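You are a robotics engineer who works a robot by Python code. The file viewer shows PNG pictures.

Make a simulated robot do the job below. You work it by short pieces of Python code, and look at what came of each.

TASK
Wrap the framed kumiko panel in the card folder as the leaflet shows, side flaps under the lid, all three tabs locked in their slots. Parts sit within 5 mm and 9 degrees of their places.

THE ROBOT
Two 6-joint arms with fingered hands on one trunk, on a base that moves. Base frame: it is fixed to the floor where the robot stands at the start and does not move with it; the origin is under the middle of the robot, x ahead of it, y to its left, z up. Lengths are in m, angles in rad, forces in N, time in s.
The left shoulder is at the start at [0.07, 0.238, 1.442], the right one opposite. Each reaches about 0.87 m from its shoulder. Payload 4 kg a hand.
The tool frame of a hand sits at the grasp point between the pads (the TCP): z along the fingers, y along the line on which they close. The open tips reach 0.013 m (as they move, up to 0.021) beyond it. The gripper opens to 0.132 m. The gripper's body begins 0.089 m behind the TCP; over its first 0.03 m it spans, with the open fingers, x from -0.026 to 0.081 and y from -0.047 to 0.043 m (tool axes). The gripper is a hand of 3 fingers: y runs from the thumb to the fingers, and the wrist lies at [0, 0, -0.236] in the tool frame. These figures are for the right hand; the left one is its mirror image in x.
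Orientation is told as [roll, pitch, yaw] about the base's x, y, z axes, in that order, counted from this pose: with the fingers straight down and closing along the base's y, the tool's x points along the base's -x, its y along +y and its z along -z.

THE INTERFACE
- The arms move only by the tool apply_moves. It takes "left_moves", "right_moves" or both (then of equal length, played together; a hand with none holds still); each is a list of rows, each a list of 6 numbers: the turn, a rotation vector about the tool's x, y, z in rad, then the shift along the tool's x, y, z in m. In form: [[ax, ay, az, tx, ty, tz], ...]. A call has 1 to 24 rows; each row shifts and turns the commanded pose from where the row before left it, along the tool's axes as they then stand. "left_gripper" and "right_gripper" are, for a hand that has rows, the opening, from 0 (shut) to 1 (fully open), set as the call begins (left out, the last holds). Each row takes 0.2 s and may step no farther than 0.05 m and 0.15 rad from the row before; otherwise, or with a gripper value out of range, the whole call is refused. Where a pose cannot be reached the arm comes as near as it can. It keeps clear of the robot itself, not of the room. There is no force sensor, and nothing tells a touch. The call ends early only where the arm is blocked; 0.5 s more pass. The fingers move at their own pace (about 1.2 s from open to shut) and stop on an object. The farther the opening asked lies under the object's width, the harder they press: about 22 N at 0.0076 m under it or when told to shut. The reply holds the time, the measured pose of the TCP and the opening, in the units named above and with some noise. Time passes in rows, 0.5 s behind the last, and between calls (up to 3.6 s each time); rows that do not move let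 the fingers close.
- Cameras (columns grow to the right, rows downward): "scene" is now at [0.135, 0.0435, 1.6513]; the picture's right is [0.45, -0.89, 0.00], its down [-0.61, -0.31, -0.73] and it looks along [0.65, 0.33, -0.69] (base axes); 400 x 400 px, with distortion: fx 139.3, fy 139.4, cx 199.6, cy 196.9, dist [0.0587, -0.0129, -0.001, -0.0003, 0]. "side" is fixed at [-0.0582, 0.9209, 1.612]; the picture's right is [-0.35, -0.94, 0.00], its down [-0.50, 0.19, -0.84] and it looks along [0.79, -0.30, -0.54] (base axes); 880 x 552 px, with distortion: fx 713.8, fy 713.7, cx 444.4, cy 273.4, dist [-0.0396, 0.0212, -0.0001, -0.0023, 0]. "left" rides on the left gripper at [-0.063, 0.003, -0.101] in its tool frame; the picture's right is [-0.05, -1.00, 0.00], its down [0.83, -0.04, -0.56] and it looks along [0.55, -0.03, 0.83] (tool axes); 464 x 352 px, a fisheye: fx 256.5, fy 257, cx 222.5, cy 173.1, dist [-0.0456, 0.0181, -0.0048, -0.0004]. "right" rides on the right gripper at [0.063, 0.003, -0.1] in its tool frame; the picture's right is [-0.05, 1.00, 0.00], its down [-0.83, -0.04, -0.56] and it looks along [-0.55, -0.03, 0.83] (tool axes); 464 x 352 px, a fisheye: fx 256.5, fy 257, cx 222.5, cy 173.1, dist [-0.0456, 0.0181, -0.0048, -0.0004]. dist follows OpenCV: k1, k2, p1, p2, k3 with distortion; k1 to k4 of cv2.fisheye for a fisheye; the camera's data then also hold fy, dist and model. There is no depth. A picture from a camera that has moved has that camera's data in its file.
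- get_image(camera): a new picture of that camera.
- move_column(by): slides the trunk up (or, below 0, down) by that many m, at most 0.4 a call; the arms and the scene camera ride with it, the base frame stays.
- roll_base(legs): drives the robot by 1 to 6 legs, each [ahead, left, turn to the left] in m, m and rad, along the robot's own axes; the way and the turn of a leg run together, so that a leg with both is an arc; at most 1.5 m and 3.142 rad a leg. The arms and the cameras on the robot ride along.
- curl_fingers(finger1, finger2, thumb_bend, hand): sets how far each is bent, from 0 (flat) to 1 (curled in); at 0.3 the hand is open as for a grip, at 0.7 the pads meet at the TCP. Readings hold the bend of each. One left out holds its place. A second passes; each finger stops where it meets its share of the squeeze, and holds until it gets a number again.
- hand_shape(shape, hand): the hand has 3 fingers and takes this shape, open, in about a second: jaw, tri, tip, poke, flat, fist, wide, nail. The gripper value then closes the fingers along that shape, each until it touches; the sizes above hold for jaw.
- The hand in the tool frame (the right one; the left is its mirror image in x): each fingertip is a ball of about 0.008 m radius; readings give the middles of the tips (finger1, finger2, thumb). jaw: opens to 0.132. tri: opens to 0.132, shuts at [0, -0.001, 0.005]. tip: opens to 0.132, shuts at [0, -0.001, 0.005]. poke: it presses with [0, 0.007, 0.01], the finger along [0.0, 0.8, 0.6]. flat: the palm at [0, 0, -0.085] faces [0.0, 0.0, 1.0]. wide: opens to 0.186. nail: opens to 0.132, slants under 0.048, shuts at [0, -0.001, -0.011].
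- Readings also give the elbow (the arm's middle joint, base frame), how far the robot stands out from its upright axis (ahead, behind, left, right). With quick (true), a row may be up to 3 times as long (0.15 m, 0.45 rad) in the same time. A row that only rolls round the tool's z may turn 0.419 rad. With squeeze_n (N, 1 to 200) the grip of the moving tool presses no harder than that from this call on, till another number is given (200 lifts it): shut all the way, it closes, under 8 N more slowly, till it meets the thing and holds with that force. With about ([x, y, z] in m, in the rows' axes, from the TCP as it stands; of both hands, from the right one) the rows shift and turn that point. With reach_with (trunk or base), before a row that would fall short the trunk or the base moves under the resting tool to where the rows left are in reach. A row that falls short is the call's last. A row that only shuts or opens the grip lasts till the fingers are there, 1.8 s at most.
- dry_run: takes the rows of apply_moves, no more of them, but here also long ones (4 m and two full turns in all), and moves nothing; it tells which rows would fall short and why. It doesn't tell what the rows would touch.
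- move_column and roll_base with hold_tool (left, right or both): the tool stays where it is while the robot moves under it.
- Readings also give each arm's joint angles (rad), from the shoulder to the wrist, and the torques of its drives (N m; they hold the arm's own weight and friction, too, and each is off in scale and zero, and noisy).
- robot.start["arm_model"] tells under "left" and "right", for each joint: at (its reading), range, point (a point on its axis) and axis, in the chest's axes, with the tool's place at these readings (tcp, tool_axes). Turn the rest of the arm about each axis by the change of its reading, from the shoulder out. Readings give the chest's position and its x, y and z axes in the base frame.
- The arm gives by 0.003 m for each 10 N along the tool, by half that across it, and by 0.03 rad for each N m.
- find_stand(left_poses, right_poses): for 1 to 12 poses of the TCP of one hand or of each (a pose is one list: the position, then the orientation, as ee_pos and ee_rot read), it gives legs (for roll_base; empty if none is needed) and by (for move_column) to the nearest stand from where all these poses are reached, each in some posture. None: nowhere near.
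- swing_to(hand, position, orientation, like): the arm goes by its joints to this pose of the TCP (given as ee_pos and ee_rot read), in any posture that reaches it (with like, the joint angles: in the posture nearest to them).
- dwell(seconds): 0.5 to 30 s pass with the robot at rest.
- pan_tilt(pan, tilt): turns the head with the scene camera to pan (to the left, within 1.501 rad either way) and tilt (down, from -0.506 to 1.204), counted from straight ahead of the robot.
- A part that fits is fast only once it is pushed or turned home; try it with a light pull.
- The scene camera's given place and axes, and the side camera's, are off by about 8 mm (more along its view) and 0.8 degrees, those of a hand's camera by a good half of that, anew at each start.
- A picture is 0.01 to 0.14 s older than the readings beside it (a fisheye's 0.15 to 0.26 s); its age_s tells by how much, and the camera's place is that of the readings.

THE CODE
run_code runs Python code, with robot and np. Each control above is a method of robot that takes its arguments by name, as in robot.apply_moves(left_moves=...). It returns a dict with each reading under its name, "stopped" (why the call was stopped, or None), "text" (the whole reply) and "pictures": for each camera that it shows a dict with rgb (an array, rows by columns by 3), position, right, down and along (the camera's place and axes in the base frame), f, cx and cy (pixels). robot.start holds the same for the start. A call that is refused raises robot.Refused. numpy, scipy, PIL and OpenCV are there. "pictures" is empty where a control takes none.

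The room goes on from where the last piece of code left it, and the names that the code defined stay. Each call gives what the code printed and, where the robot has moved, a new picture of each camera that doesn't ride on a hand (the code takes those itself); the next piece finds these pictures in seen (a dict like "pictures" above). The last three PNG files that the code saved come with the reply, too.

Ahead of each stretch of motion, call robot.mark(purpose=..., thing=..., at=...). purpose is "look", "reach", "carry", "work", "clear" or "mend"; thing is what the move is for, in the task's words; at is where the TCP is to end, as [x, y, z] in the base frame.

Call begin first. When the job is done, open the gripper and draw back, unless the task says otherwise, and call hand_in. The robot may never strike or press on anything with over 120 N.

Request:
begin()

```text
The code runs in /workdir/runs/start0.
time: 0.0
left_ee_pos: [0.4003, 0.4715, 1.1395]
left_ee_rot: [0.001, 0.002, 0.001]
left_width: 0.1318
left_shape: jaw
left_bend: [0.3, 0.3, 0.3]
left_fingertips: [[-0.0118, 0.0737, 0.0052], [0.0121, 0.074, 0.0049], [-0.0003, -0.0749, 0.0041]]
left_joint angles: [-0.188, 1.567, 0.0, 1.953, -1.646, 1.396, -1.183]
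left_joint torques: [8.25, 8.82, 0.36, 0.82, 0.03, 0.01, 0.0]
left_elbow: [0.0975, 0.5592, 1.4343]
right_ee_pos: [0.6228, -0.0205, 0.9864]
right_ee_rot: [-0.002, 0.002, 0.0]
right_width: 0.1318
right_shape: jaw
right_bend: [0.3, 0.3, 0.3]
right_fingertips: [[0.0121, 0.0737, 0.0051], [-0.0122, 0.0747, 0.0049], [-0.0004, -0.0751, 0.0039]]
right_joint angles: [0.901, -0.365, 0.0, 0.553, -0.223, -1.487, -1.26]
right_joint torques: [22.42, -5.7, -0.05, 6.96, 0.0, -0.02, -0.03]
right_elbow: [0.3227, -0.1249, 1.2795]
trunk travel left (down, up): [-0.887, 0.053]
robot x, y, heading: [0.0003, -0.0001, -0.002]
stands out: [0.668, 0.253, 0.623, 0.306]
chest position: [0.0021, 0.0036, 1.4415]
chest axes: [[1.0, 0.0, -0.0026], [0.0, 1.0, -0.0017], [0.0026, 0.0017, 1.0]]
head pan, tilt: [0.468, 0.754]
at 0 s; pictures: scene, side
```

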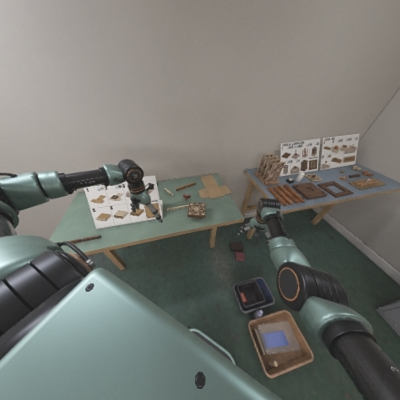

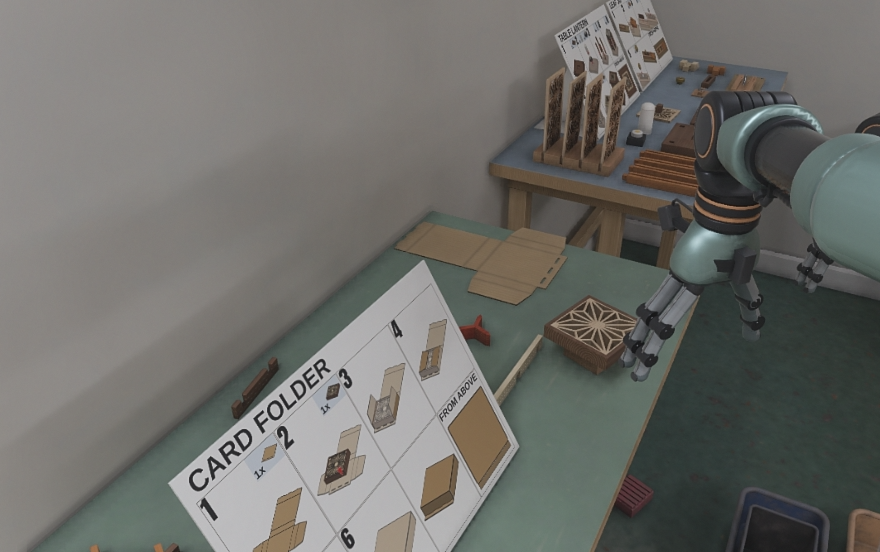

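```python
import numpy as np, cv2
from PIL import Image
print(robot.start.keys())
print(robot.start['arm_model'])
for c in ['scene','side','left','right']:
    r=robot.get_image(camera=c)
    p=r['pictures'][c]
    print(c,{k:v for k,v in p.items() if k!='rgb'})
    im=Image.fromarray(p['rgb']); im.save(f'{c}0.png')
    globals()['p_'+c]=p
Image.fromarray(p_left['rgb']).resize((1392,1056),Image.LANCZOS).save('a.png')
Image.fromarray(p_scene['rgb'][130:280,50:280]).resize((1380,900),Image.LANCZOS).save('b.png')
Image.fromarray(p_side['rgb'][180:552,150:700]).resize((1375,930),Image.LANCZOS).save('c.png')
```

```text
dict_keys(['stopped', 'text', 'time', 'left_ee_pos', 'left_ee_rot', 'left_width', 'left_shape', 'left_bend', 'left_fingertips', 'left_joint angles', 'left_joint torques', 'left_elbow', 'right_ee_pos', 'right_ee_rot', 'right_width', 'right_shape', 'right_bend', 'right_fingertips', 'right_joint angles', 'right_joint torques', 'right_elbow', 'trunk travel left (down, up)', 'robot x, y, heading', 'stands out', 'chest position', 'chest axes', 'head pan, tilt', 'pictures', 'arm_model'])
{'left': {'at': [-0.18884, 1.56731, 0.0, 1.95233, -1.64619, 1.39714, -1.18281], 'range': [[-1.15192, 2.96706], [-0.40143, 2.56563], [0.0, 0.0], [0.03491, 2.51327], [-2.86234, 2.86234], [-2.00713, 2.00713], [-3.00197, 3.00197]], 'point': [[0.0662, 0.1654, 0.0009], [0.0662, 0.2352, 0.001], [0.0661, 0.3314, 0.0009], [0.0954, 0.5557, -0.0051], [0.1984, 0.546, -0.0245], [0.3941, 0.4661, -0.0612], [0.3943, 0.4663, -0.1162]], 'axis': [[0.0, -1.0, -0.0017], [0.9827, 0.0003, -0.1852], [0.0, 0.0, 0.0], [-0.1852, -0.0018, -0.9827], [-0.9123, 0.3721, 0.1712], [0.3783, 0.9257, 0.0036], [-0.0028, -0.0028, 1.0]], 'slides': [False, False, False, False, False, False, False], 'tcp': [0.3948, 0.4668,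 -0.2976], 'tool_axes': [[-1.0, 0.0, -0.0028], [0.0, 1.0, 0.0028], [0.0028, 0.0028, -1.0]]}, 'right': {'at': [0.90129, -0.36495, 0.0, 0.5524, -0.2241, -1.4872, -1.26065], 'range': [[-1.15192, 2.96706], [-0.40143, 2.56563], [0.0, 0.0], [0.03491, 2.51327], [-2.86234, 2.86234], [-2.00713, 2.00713], [-3.00197, 3.00197]], 'point': [[0.0662, -0.1703, 0.0003], [0.0662, -0.2401, 0.0002], [0.1368, -0.2057, -0.0553], [0.32, -0.1254, -0.1613], [0.4116, -0.0891, -0.1983], [0.6153, -0.0239, -0.2153], [0.6155, -0.0238, -0.2703]], 'axis': [[0.0, -1.0, -0.0017], [-0.6186, 0.0013, -0.7857], [0.0, 0.0, 0.0], [0.2805, -0.9337, -0.2224], [0.9494, 0.304, -0.079], [0.3049, -0.9524, -0.001], [0.004, 0.0023, -1.0]], 'slides': [False, False, False, False, False, False, False], 'tcp': [0.6162, -0.0234, -0.4516], 'tool_axes': [[-1.0, 0.0004, -0.004], [0.0004, 1.0, 0.0023], [0.004, 0.0023, -1.0]]}}
scene {'position': array([0.135 , 0.0435, 1.6513]), 'right': array([ 4.502e-01, -8.929e-01,  4.000e-04]), 'down': array([-0.6136, -0.3096, -0.7264]), 'along': array([ 0.6487,  0.3268, -0.6873]), 'f': 139.3, 'cx': 199.6, 'cy': 196.9, 'fy': 139.4, 'dist': array([ 0.0587, -0.0129, -0.001 , -0.0003,  0.    ]), 'model': 'radial', 'age_s': 0.045}
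side {'position': array([-0.0582,  0.9209,  1.612 ]), 'right': array([-0.3518, -0.9361,  0.    ]), 'down': array([-0.5025,  0.1888, -0.8437]), 'along': array([ 0.7898, -0.2968, -0.5368]), 'f': 713.8, 'cx': 444.4, 'cy': 273.4, 'fy': 713.7, 'dist': array([-0.0396,  0.0212, -0.0001, -0.0023,  0.    ]), 'model': 'radial', 'age_s': 0.032}
left {'position': array([0.462 , 0.4734, 1.2388]), 'right': array([ 5.160e-02, -9.986e-01, -8.000e-04]), 'down': array([-0.8297, -0.0432,  0.5566]), 'along': array([-0.5559, -0.0281, -0.8308]), 'f': 256.5, 'cx': 222.5, 'cy': 173.1, 'fy': 257.0, 'dist': array([-0.0456,  0.0181, -0.0048, -0.0004]), 'model': 'fisheye', 'age_s': 0.207}
right {'position': array([ 0.5585, -0.0155,  1.0862]), 'right': array([ 0.0535,  0.9985, -0.001 ]), 'down': array([ 0.8316, -0.044 ,  0.5536]), 'along': array([ 0.5528, -0.0305, -0.8328]), 'f': 256.5, 'cx': 222.5, 'cy': 173.1, 'fy': 257.0, 'dist': array([-0.0456,  0.0181, -0.0048, -0.0004]), 'model': 'fisheye', 'age_s': 0.239}
at 0 s; pictures: a.png, b.png, c.png
```

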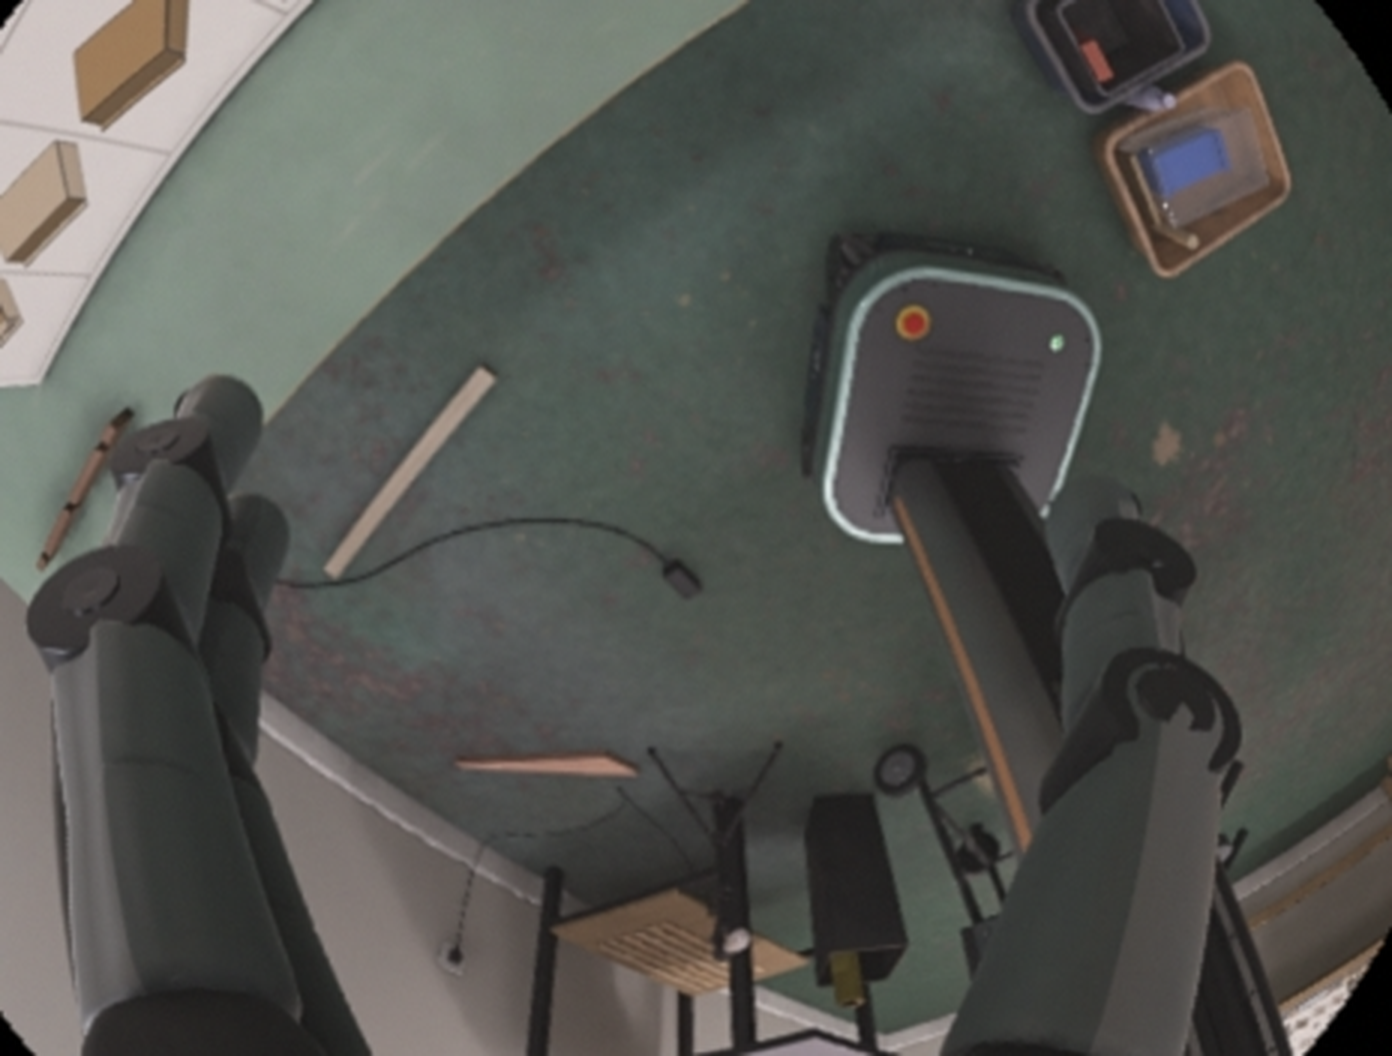

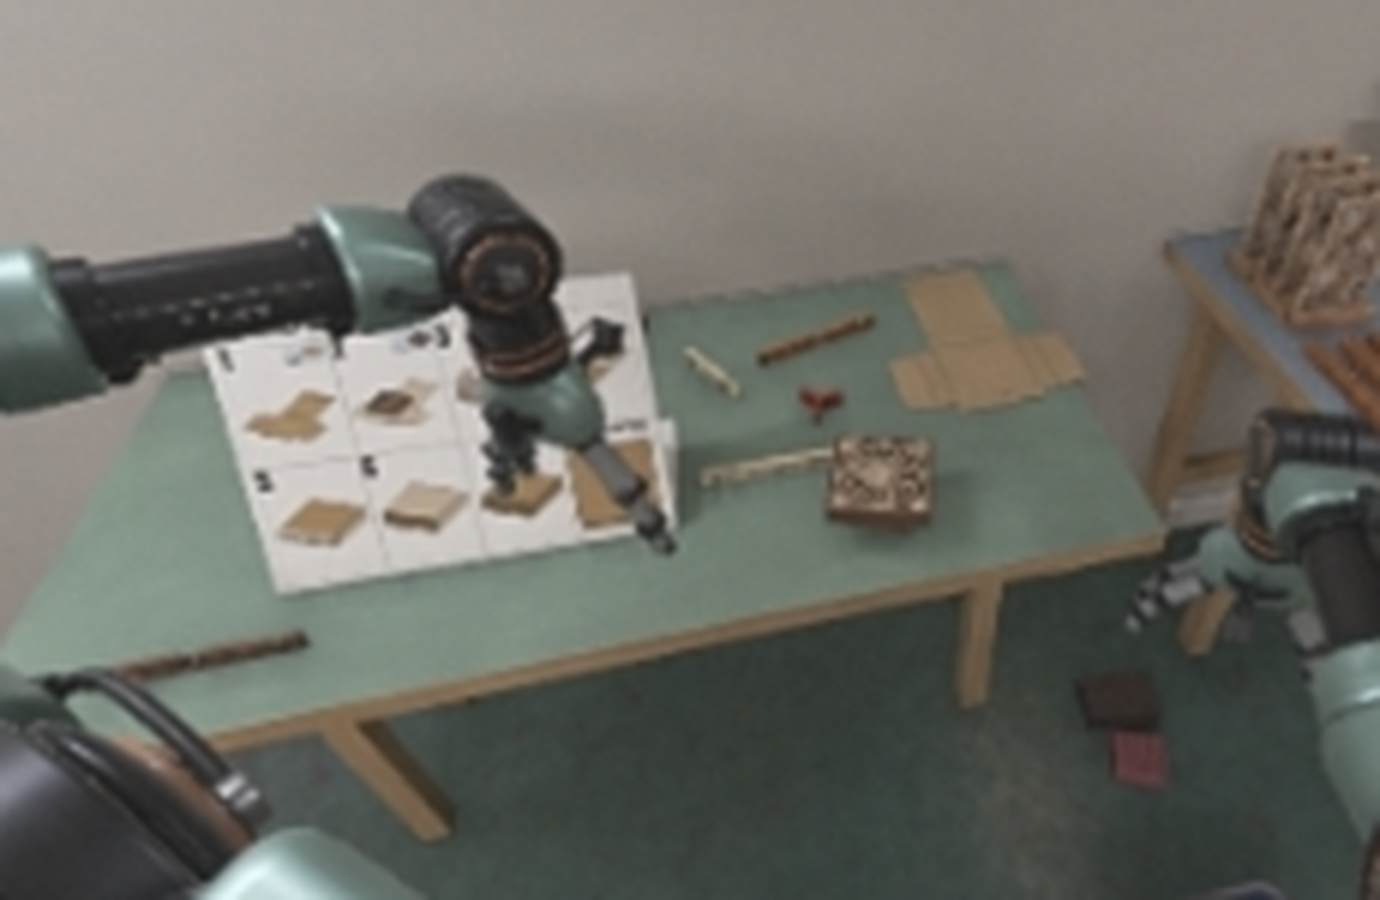

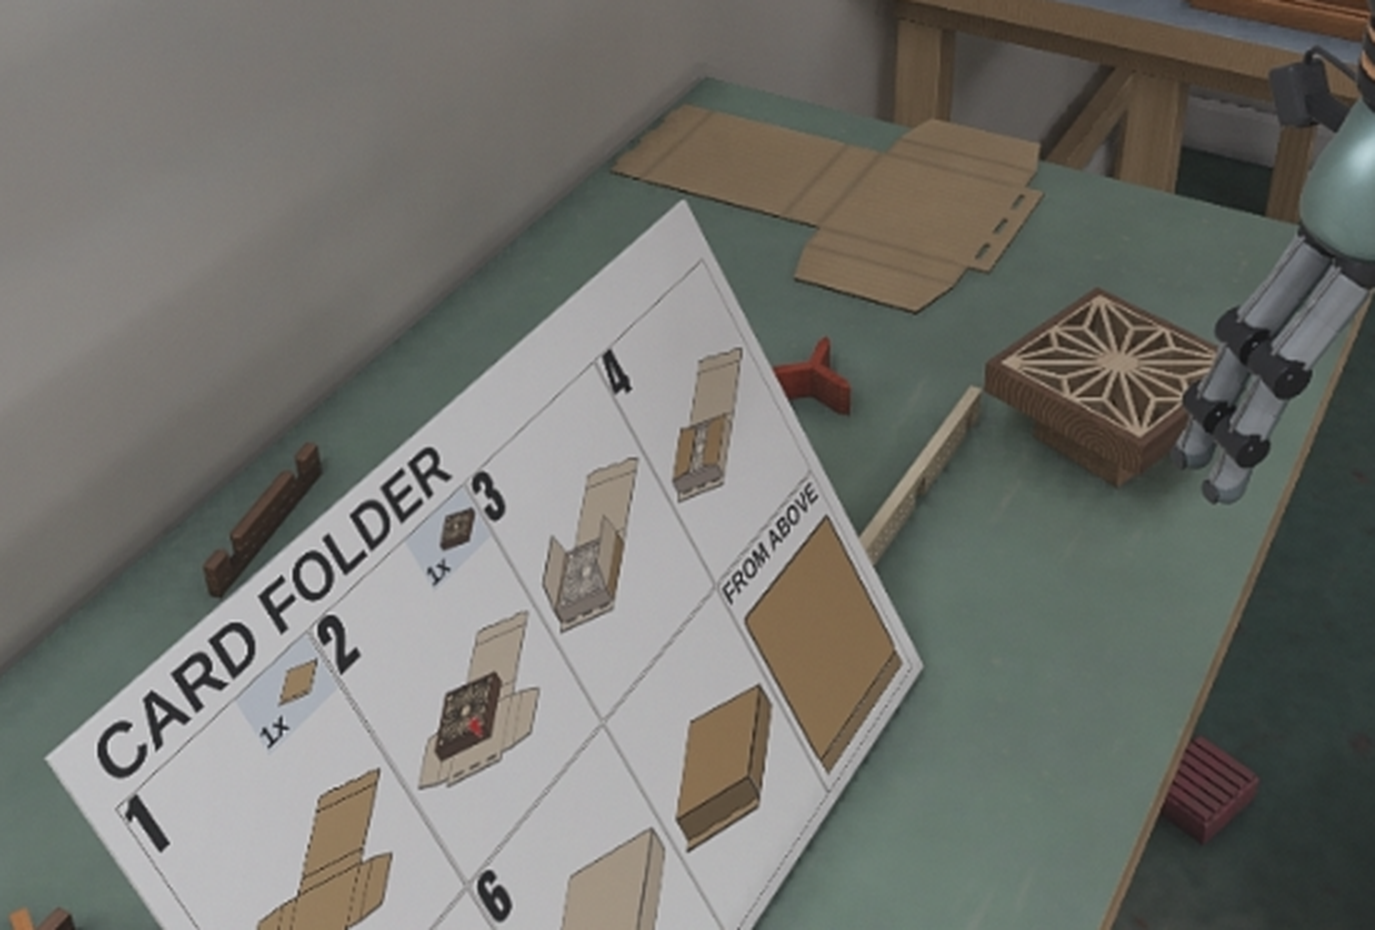

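```python
def K_(p): return np.array([[p['f'],0,p['cx']],[0,p.get('fy',p['f']),p['cy']],[0,0,1.]])
def Rc(p): return np.array([p['right'],p['down'],p['along']]).T
def ray(p,uv):
    uv=np.array(uv,float).reshape(-1,1,2)
    if p['model']=='fisheye': n=cv2.fisheye.undistortPoints(uv,K_(p),np.array(p['dist'],float).reshape(4,1))
    else: n=cv2.undistortPointsIter(uv,K_(p),np.array(p['dist'],float),None,None,(3,100,1e-9))
    n=n.reshape(-1,2); d=np.c_[n,np.ones(len(n))]@Rc(p).T
    return d/np.linalg.norm(d,axis=1)[:,None]
def proj(p,X):
    X=(np.array(X,float).reshape(-1,3)-p['position'])@Rc(p)
    if p['model']=='fisheye':
        r=np.hypot(X[:,0],X[:,1]); th=np.arctan2(r,X[:,2]); k=p['dist']
        td=th*(1+k[0]*th**2+k[1]*th**4+k[2]*th**6+k[3]*th**8); s=td/np.maximum(r,1e-9)
        return np.c_[p['f']*X[:,0]*s+p['cx'],p['fy']*X[:,1]*s+p['cy']]
    return cv2.projectPoints(X,np.zeros(3),np.zeros(3),K_(p),np.array(p['dist'],float))[0].reshape(-1,2)
def onz(p,uv,z):
    d=ray(p,uv); t=(z-p['position'][2])/d[:,2]; return p['position']+d*t[:,None]
def tri(obs):
    A=np.zeros((3,3));b=np.zeros(3)
    for p,uv in obs:
        d=ray(p,uv)[0]; M=np.eye(3)-np.outer(d,d); A+=M;b+=M@p['position']
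    X=np.linalg.solve(A,b)
    return X,[np.round(proj(p,X)[0]-uv,1) for p,uv in obs]
def zoom(p,box,s,fn,grid=True,pts=None,gain=1.0):
    x0,y0,x1,y1=box
    im=np.clip(p['rgb'][y0:y1,x0:x1].astype(float)*gain,0,255).astype(np.uint8)
    im=cv2.resize(im,None,fx=s,fy=s,interpolation=cv2.INTER_CUBIC)
    if grid:
        st=10 if s>=5 else 20 if s>=2.5 else 50
        for x in range((x0//st+1)*st,x1,st):
            u=int((x-x0+.5)*s); cv2.line(im,(u,0),(u,8),(255,255,0),1); cv2.putText(im,str(x),(u-12,20),0,.38,(255,255,0),1)
        for y in range((y0//st+1)*st,y1,st):
            v=int((y-y0+.5)*s); cv2.line(im,(0,v),(8,v),(255,255,0),1); cv2.putText(im,str(y),(10,v+4),0,.38,(255,255,0),1)
    if pts is not None:
        for q in pts:
            cv2.drawMarker(im,(int((q[0]-x0+.5)*s),int((q[1]-y0+.5)*s)),(255,0,0),0,9,1)
    Image.fromarray(im).save(fn)
def avg(c,n=6):
    ps=[robot.get_image(camera=c)['pictures'][c] for i in range(n)]
    p=dict(ps[-1]); p['rgb']=np.clip(np.mean([q['rgb'].astype(float) for q in ps],0)+.5,0,255).astype(np.uint8)
    for k in ['position','right','down','along']: p[k]=np.mean([q[k] for q in ps],0)
    return p
S0=avg('side'); C0=avg('scene')
zoom(S0,(385,200,655,385),5,'a.png',gain=1.4)
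zoom(C0,(155,165,255,235),13,'b.png',gain=1.3)
zoom(S0,(290,300,520,552),5,'c.png',gain=1.3)
```

```text
at 0 s; pictures: a.png, b.png, c.png
```

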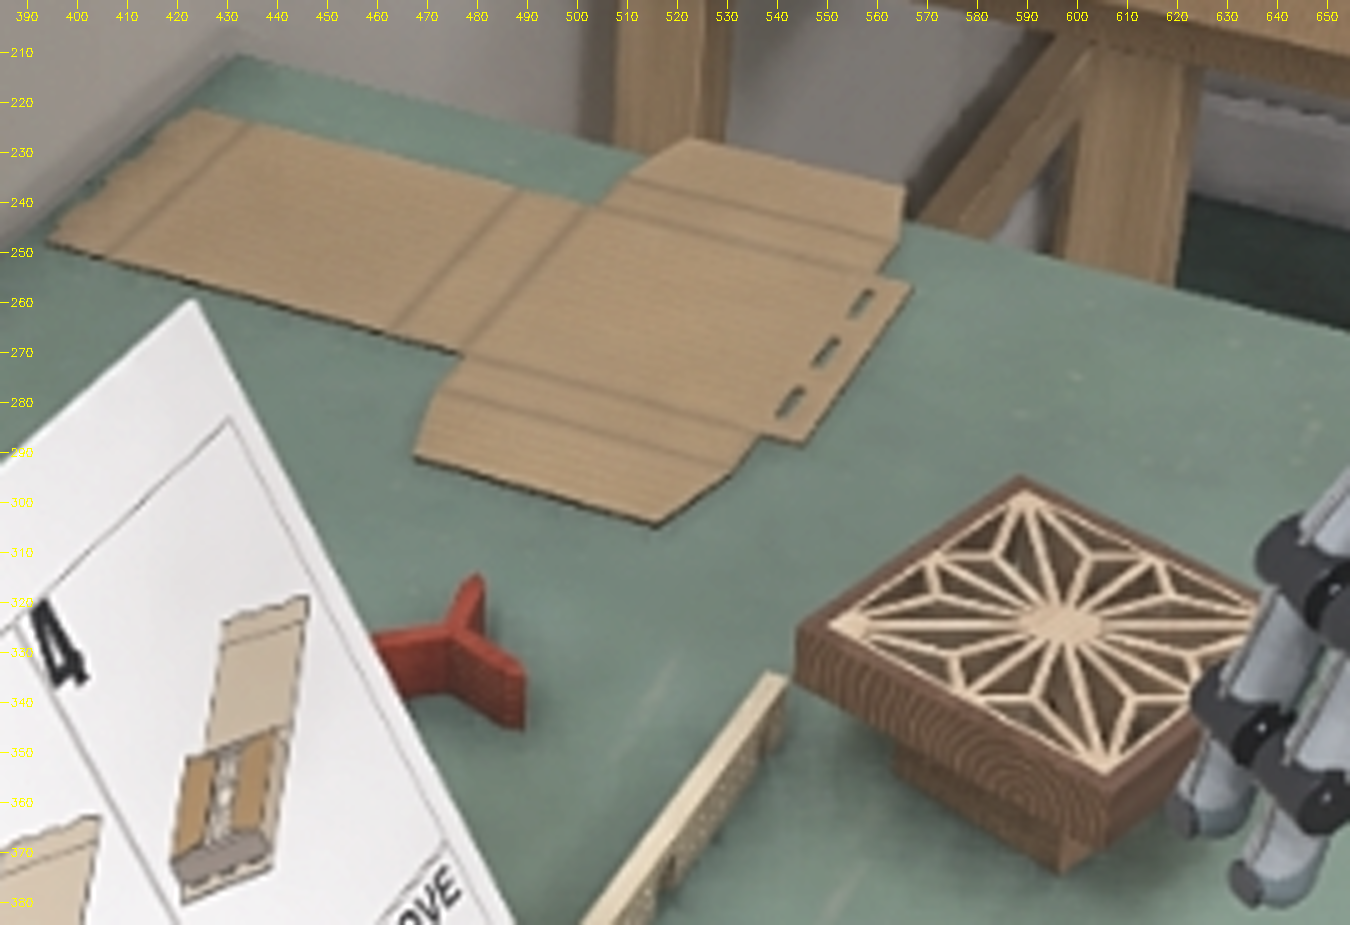

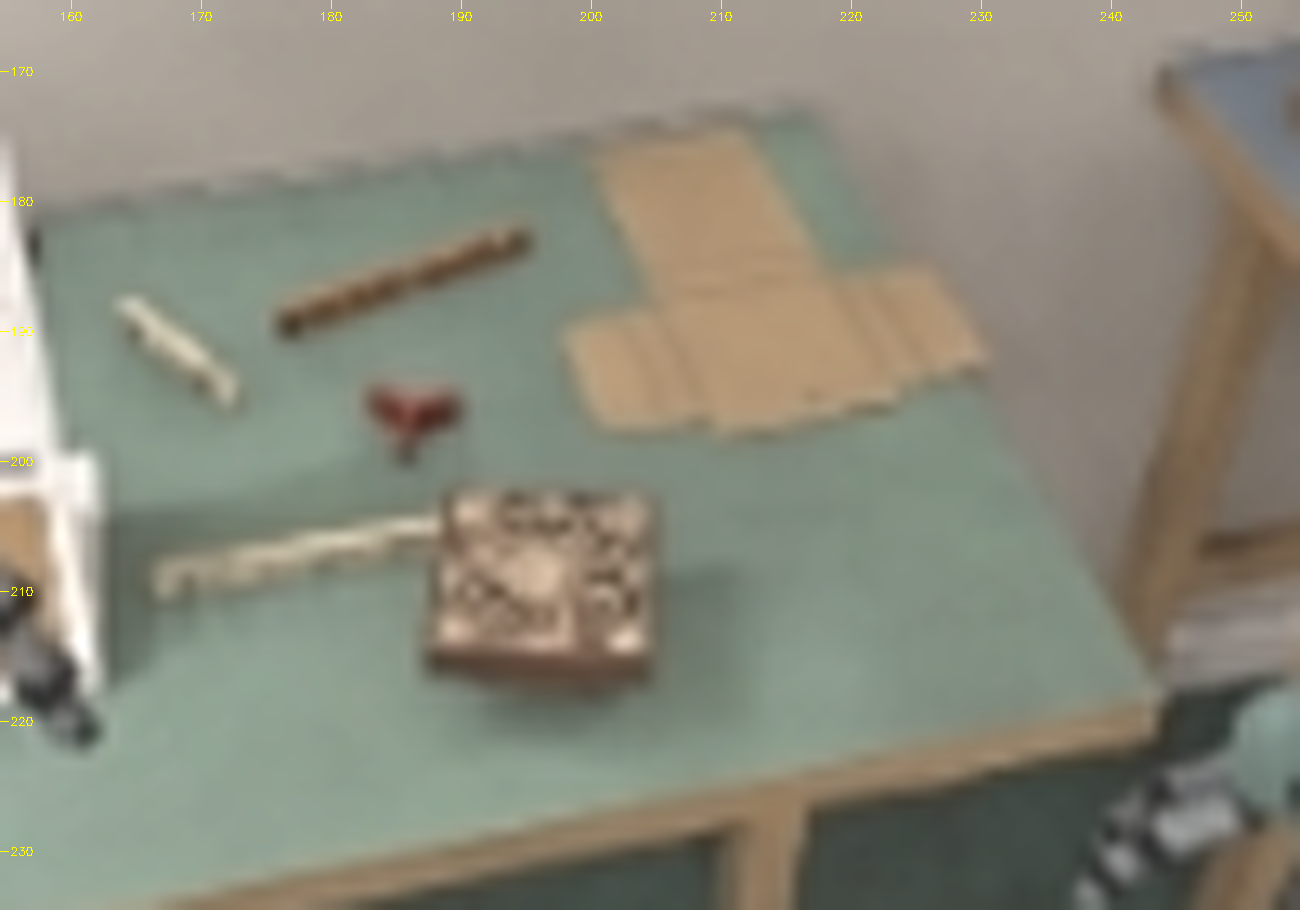

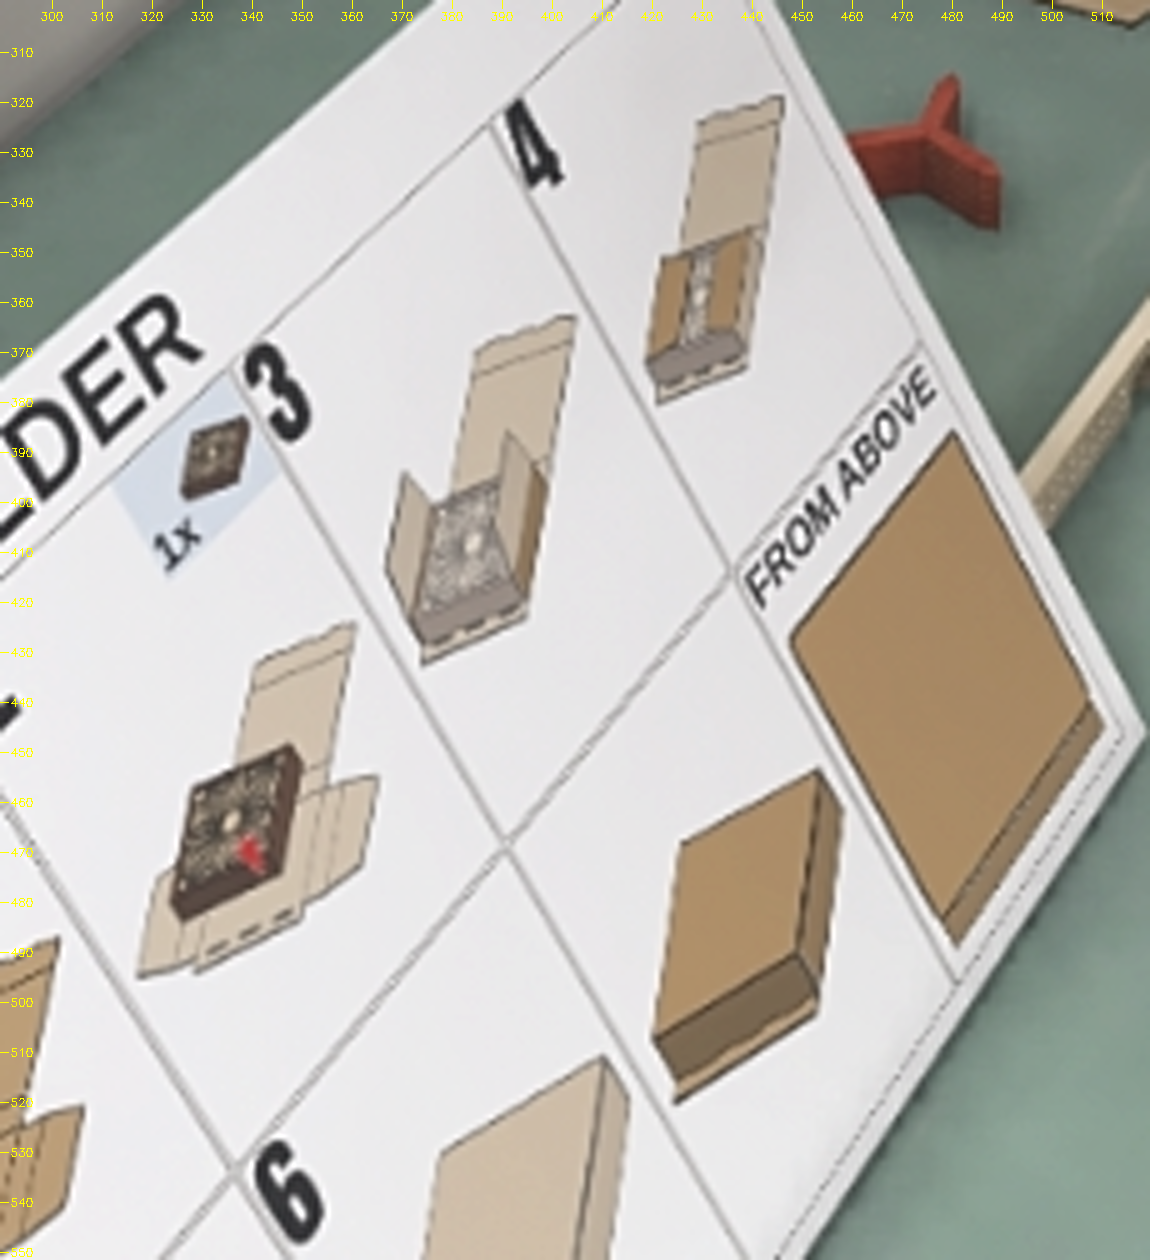

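```python
pairs={'tablefarR':((432.5,210.3),(217,173)),
'lidfarR':((424,221.5),(211.7,174.3)),
'lidfarL':((393.5,248),(200,176)),
'Lflapfar':((467.5,291),(197.7,190)),
'Lflapnear':((516,304.5),(200.8,197.5)),
'Rflapfar':((522,227),(226,185)),
'Rflapnear':((565.5,236.5),(230.7,192)),
'lipR':((567,257),(223.5,195.5)),
'lipL':((545.5,288.5),(209.7,198)),
'panFL':((544,325),(188.7,202.5)),
'panFR':((589,294.5),(205,202.5)),
'panNL':((605.5,358),(187.3,214.7)),
}
for k,(a,b) in pairs.items():
    X,e=tri([(S0,a),(C0,b)]); print(k,X.round(4),e)
```

```text
tablefarR [1.3081 0.4325 0.8483] [array([1.6, 4.4]), array([ 0.1, -1.1])]
lidfarR [1.2577 0.4705 0.8517] [array([1.7, 4.6]), array([ 0.1, -1.1])]
lidfarL [1.1814 0.5653 0.8469] [array([1.6, 4.2]), array([ 0.1, -0.9])]
Lflapfar [0.9725 0.4833 0.8518] [array([1.7, 4. ]), array([ 0.1, -0.9])]
Lflapnear [0.8994 0.4161 0.8516] [array([2. , 4.2]), array([ 0.1, -1. ])]
Rflapfar [1.1503 0.2822 0.857 ] [array([1.9, 4.6]), array([ 0.1, -1.2])]
Rflapnear [1.0773 0.2144 0.8574] [array([2.3, 5.2]), array([ 0.2, -1.4])]
lipR [1.0016 0.2534 0.8598] [array([2.1, 4.6]), array([ 0.1, -1.2])]
lipL [0.921  0.3447 0.8574] [array([1.8, 3.8]), array([ 0.1, -1. ])]
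panFL [0.7485 0.4418 0.917 ] [array([2.2, 4.4]), array([ 0.1, -1.1])]
panFR [0.7969 0.3315 0.9213] [array([1.6, 3.3]), array([ 0.1, -0.8])]
panNL [0.6426 0.3916 0.9165] [array([2.1, 3.8]), array([ 0.2, -0.9])]
at 0 s; pictures: none, as the robot has not moved
```

```python
def topview(p,z,x0,x1,y0,y1,s,fn=None,ang=0,org=(0,0),gain=1.2,step=0.1):
    # frame rotated by ang about org; picture up = +a, left = +b
    a=np.arange(x1,x0,-1/s); b=np.arange(y1,y0,-1/s)
    B,A=np.meshgrid(b,a); c,sn=np.cos(ang),np.sin(ang)
    X=np.c_[(org[0]+c*A-sn*B).ravel(),(org[1]+sn*A+c*B).ravel(),np.full(A.size,z)]
    uv=proj(p,X); bad=((X-p['position'])@p['along'])<0.02; uv[bad]=-10
    uv=uv.reshape(A.shape+(2,)).astype(np.float32)
    im=cv2.remap(p['rgb'],uv[...,0],uv[...,1],cv2.INTER_CUBIC)
    im=np.clip(im*float(gain),0,255).astype(np.uint8).copy()
    for t in np.arange(np.ceil(x0/step)*step,x1,step):
        v=int((x1-t)*s); cv2.line(im,(0,v),(10,v),(255,255,0),1); cv2.putText(im,f'{t:.2f}',(12,v+4),0,.4,(255,255,0),1)
    for t in np.arange(np.ceil(y0/step)*step,y1,step):
        u=int((y1-t)*s); cv2.line(im,(u,0),(u,10),(255,255,0),1); cv2.putText(im,f'{t:.2f}',(u-14,22),0,.4,(255,255,0),1)
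    if fn: Image.fromarray(im).save(fn)
    return im
topview(C0,0.855,0,1.8,-0.9,1.3,550,'a.png');
topview(C0,0.0,-0.3,1.8,-1.0,1.3,500,'b.png');
topview(S0,0.855,0.5,1.4,0.1,0.9,1300,'c.png');
```

```text
at 0 s; pictures: a.png, b.png, c.png
```

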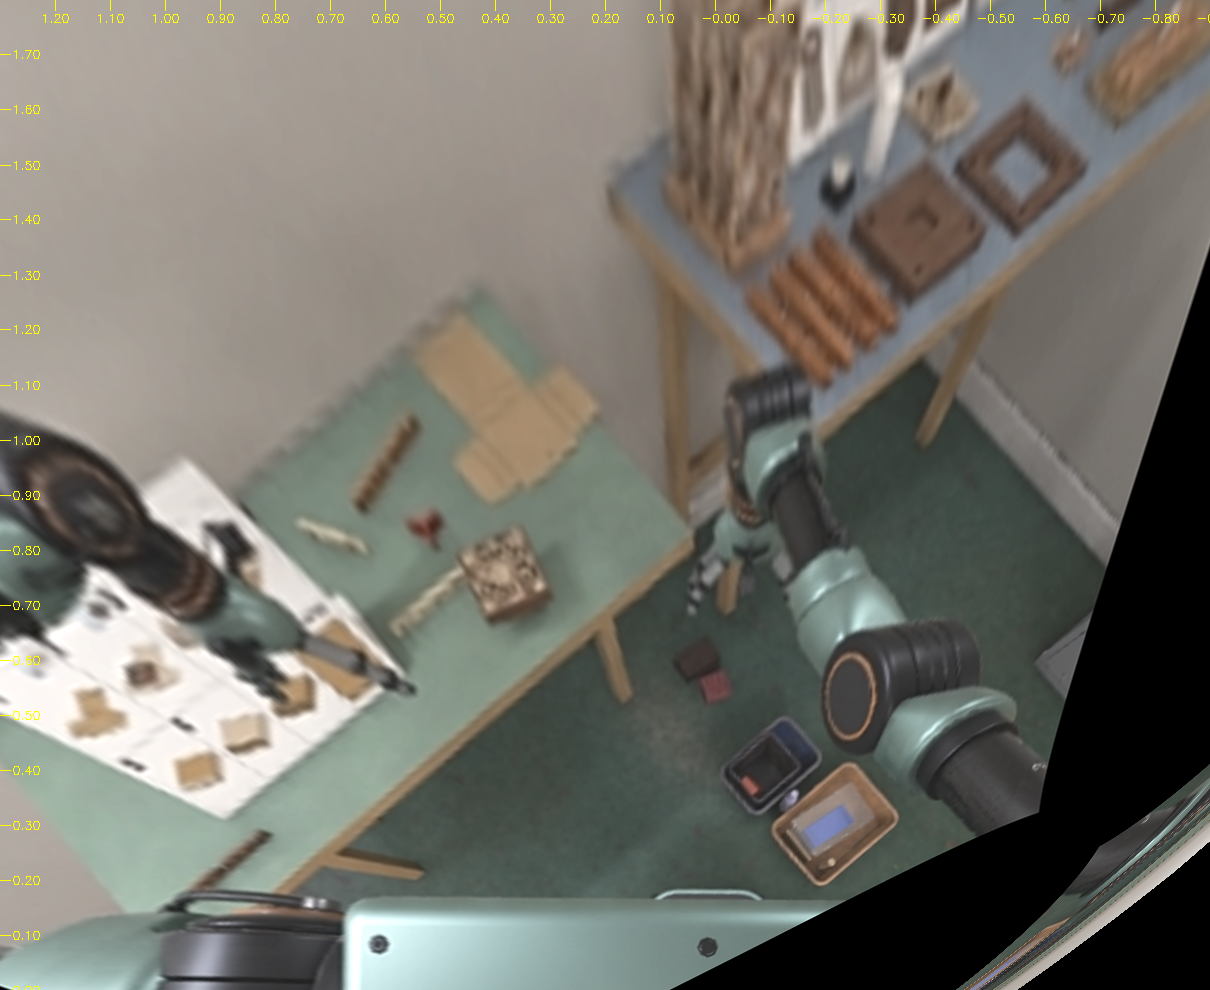

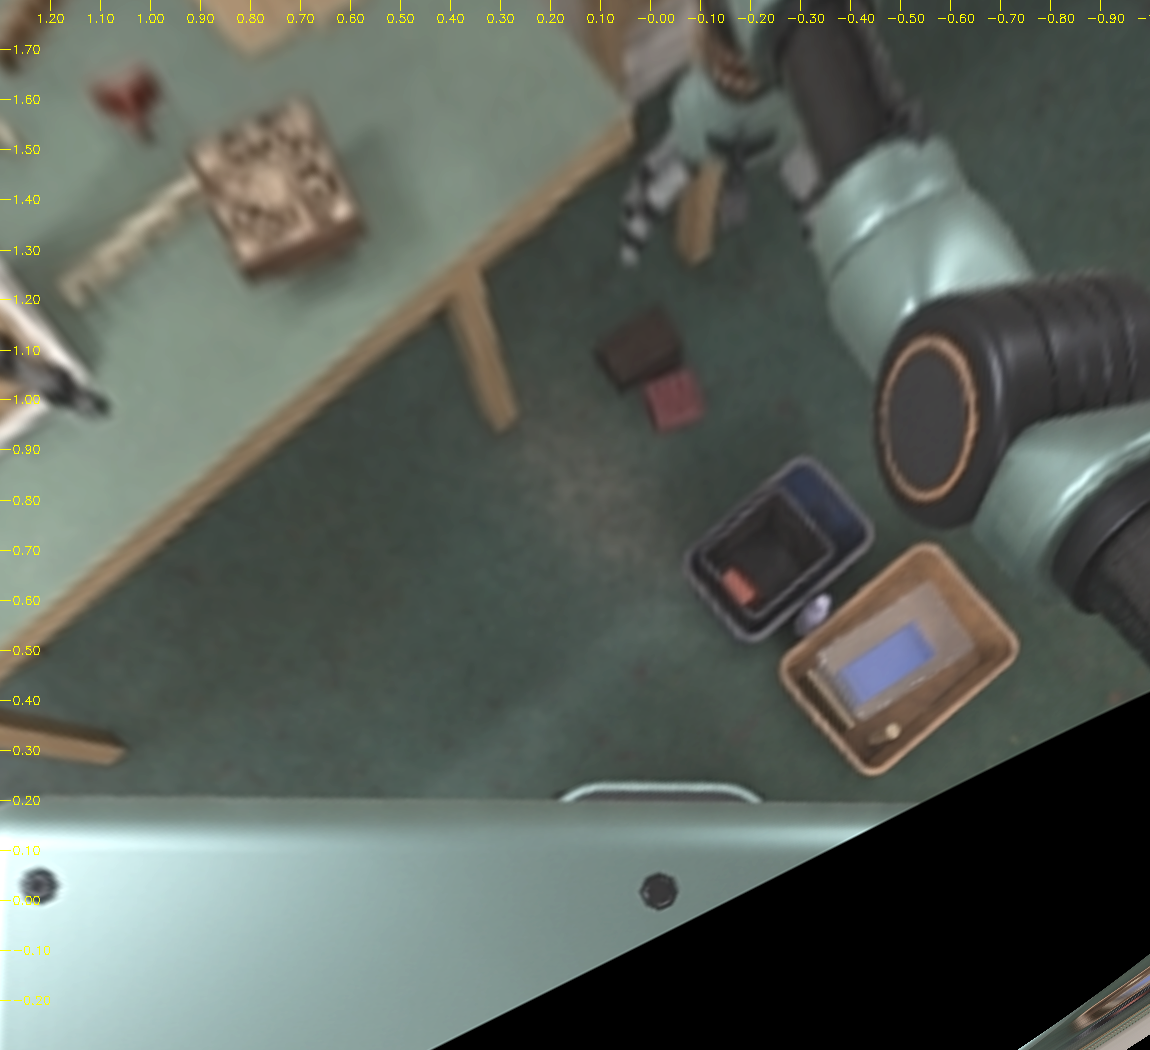

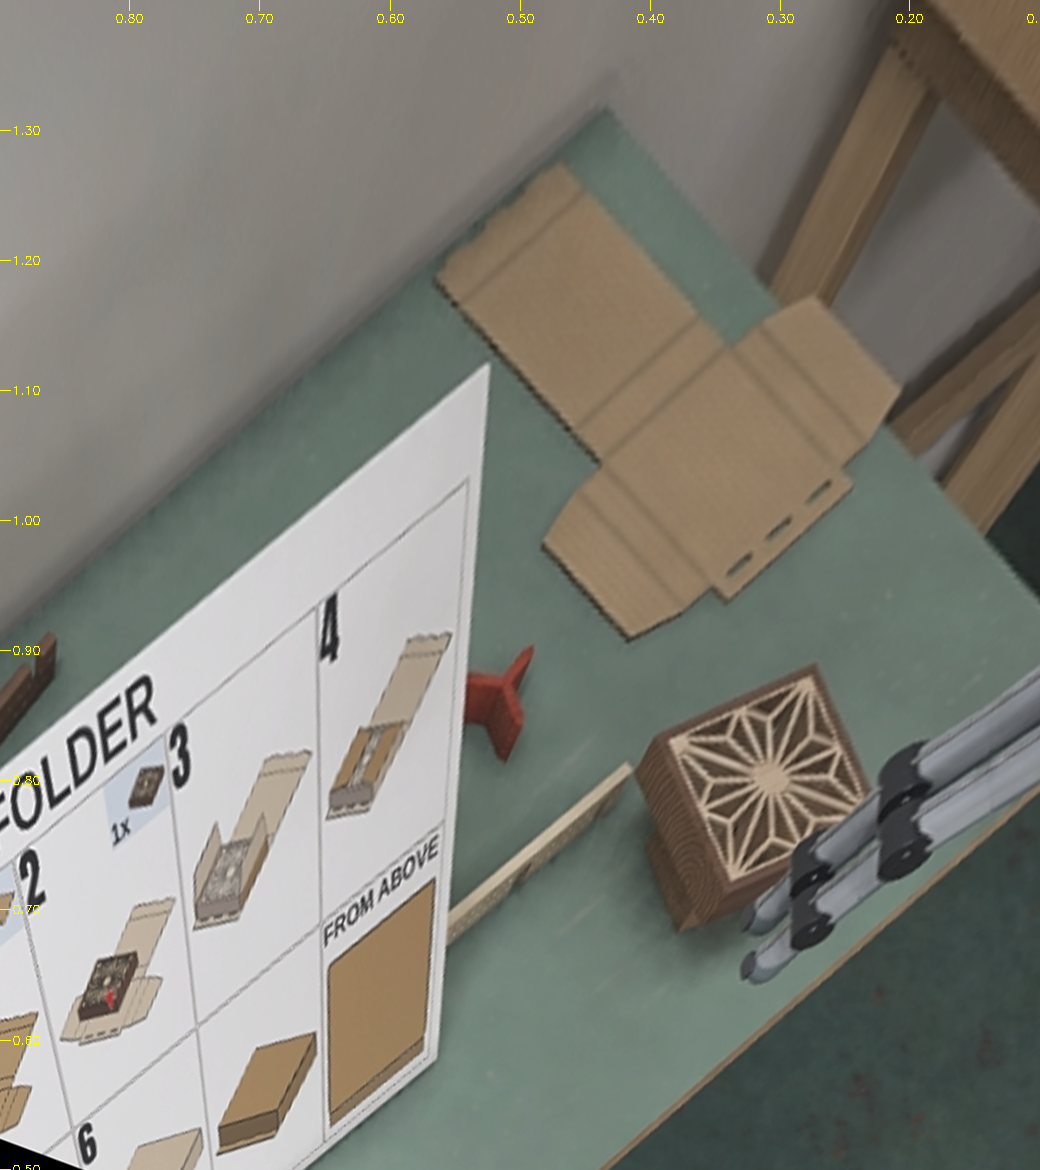

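```python
ANG=np.radians(40.5)
topview(p_left,0.0,-0.8,1.0,-0.9,1.1,500,'a.png',ang=ANG,gain=1.5);
topview(p_right,0.0,-0.2,1.6,-1.2,0.8,500,'b.png',ang=ANG,gain=1.5);
zoom(p_right,(0,0,464,352),3,'c.png',gain=1.3)
```

```text
at 0 s; pictures: a.png, b.png, c.png
```

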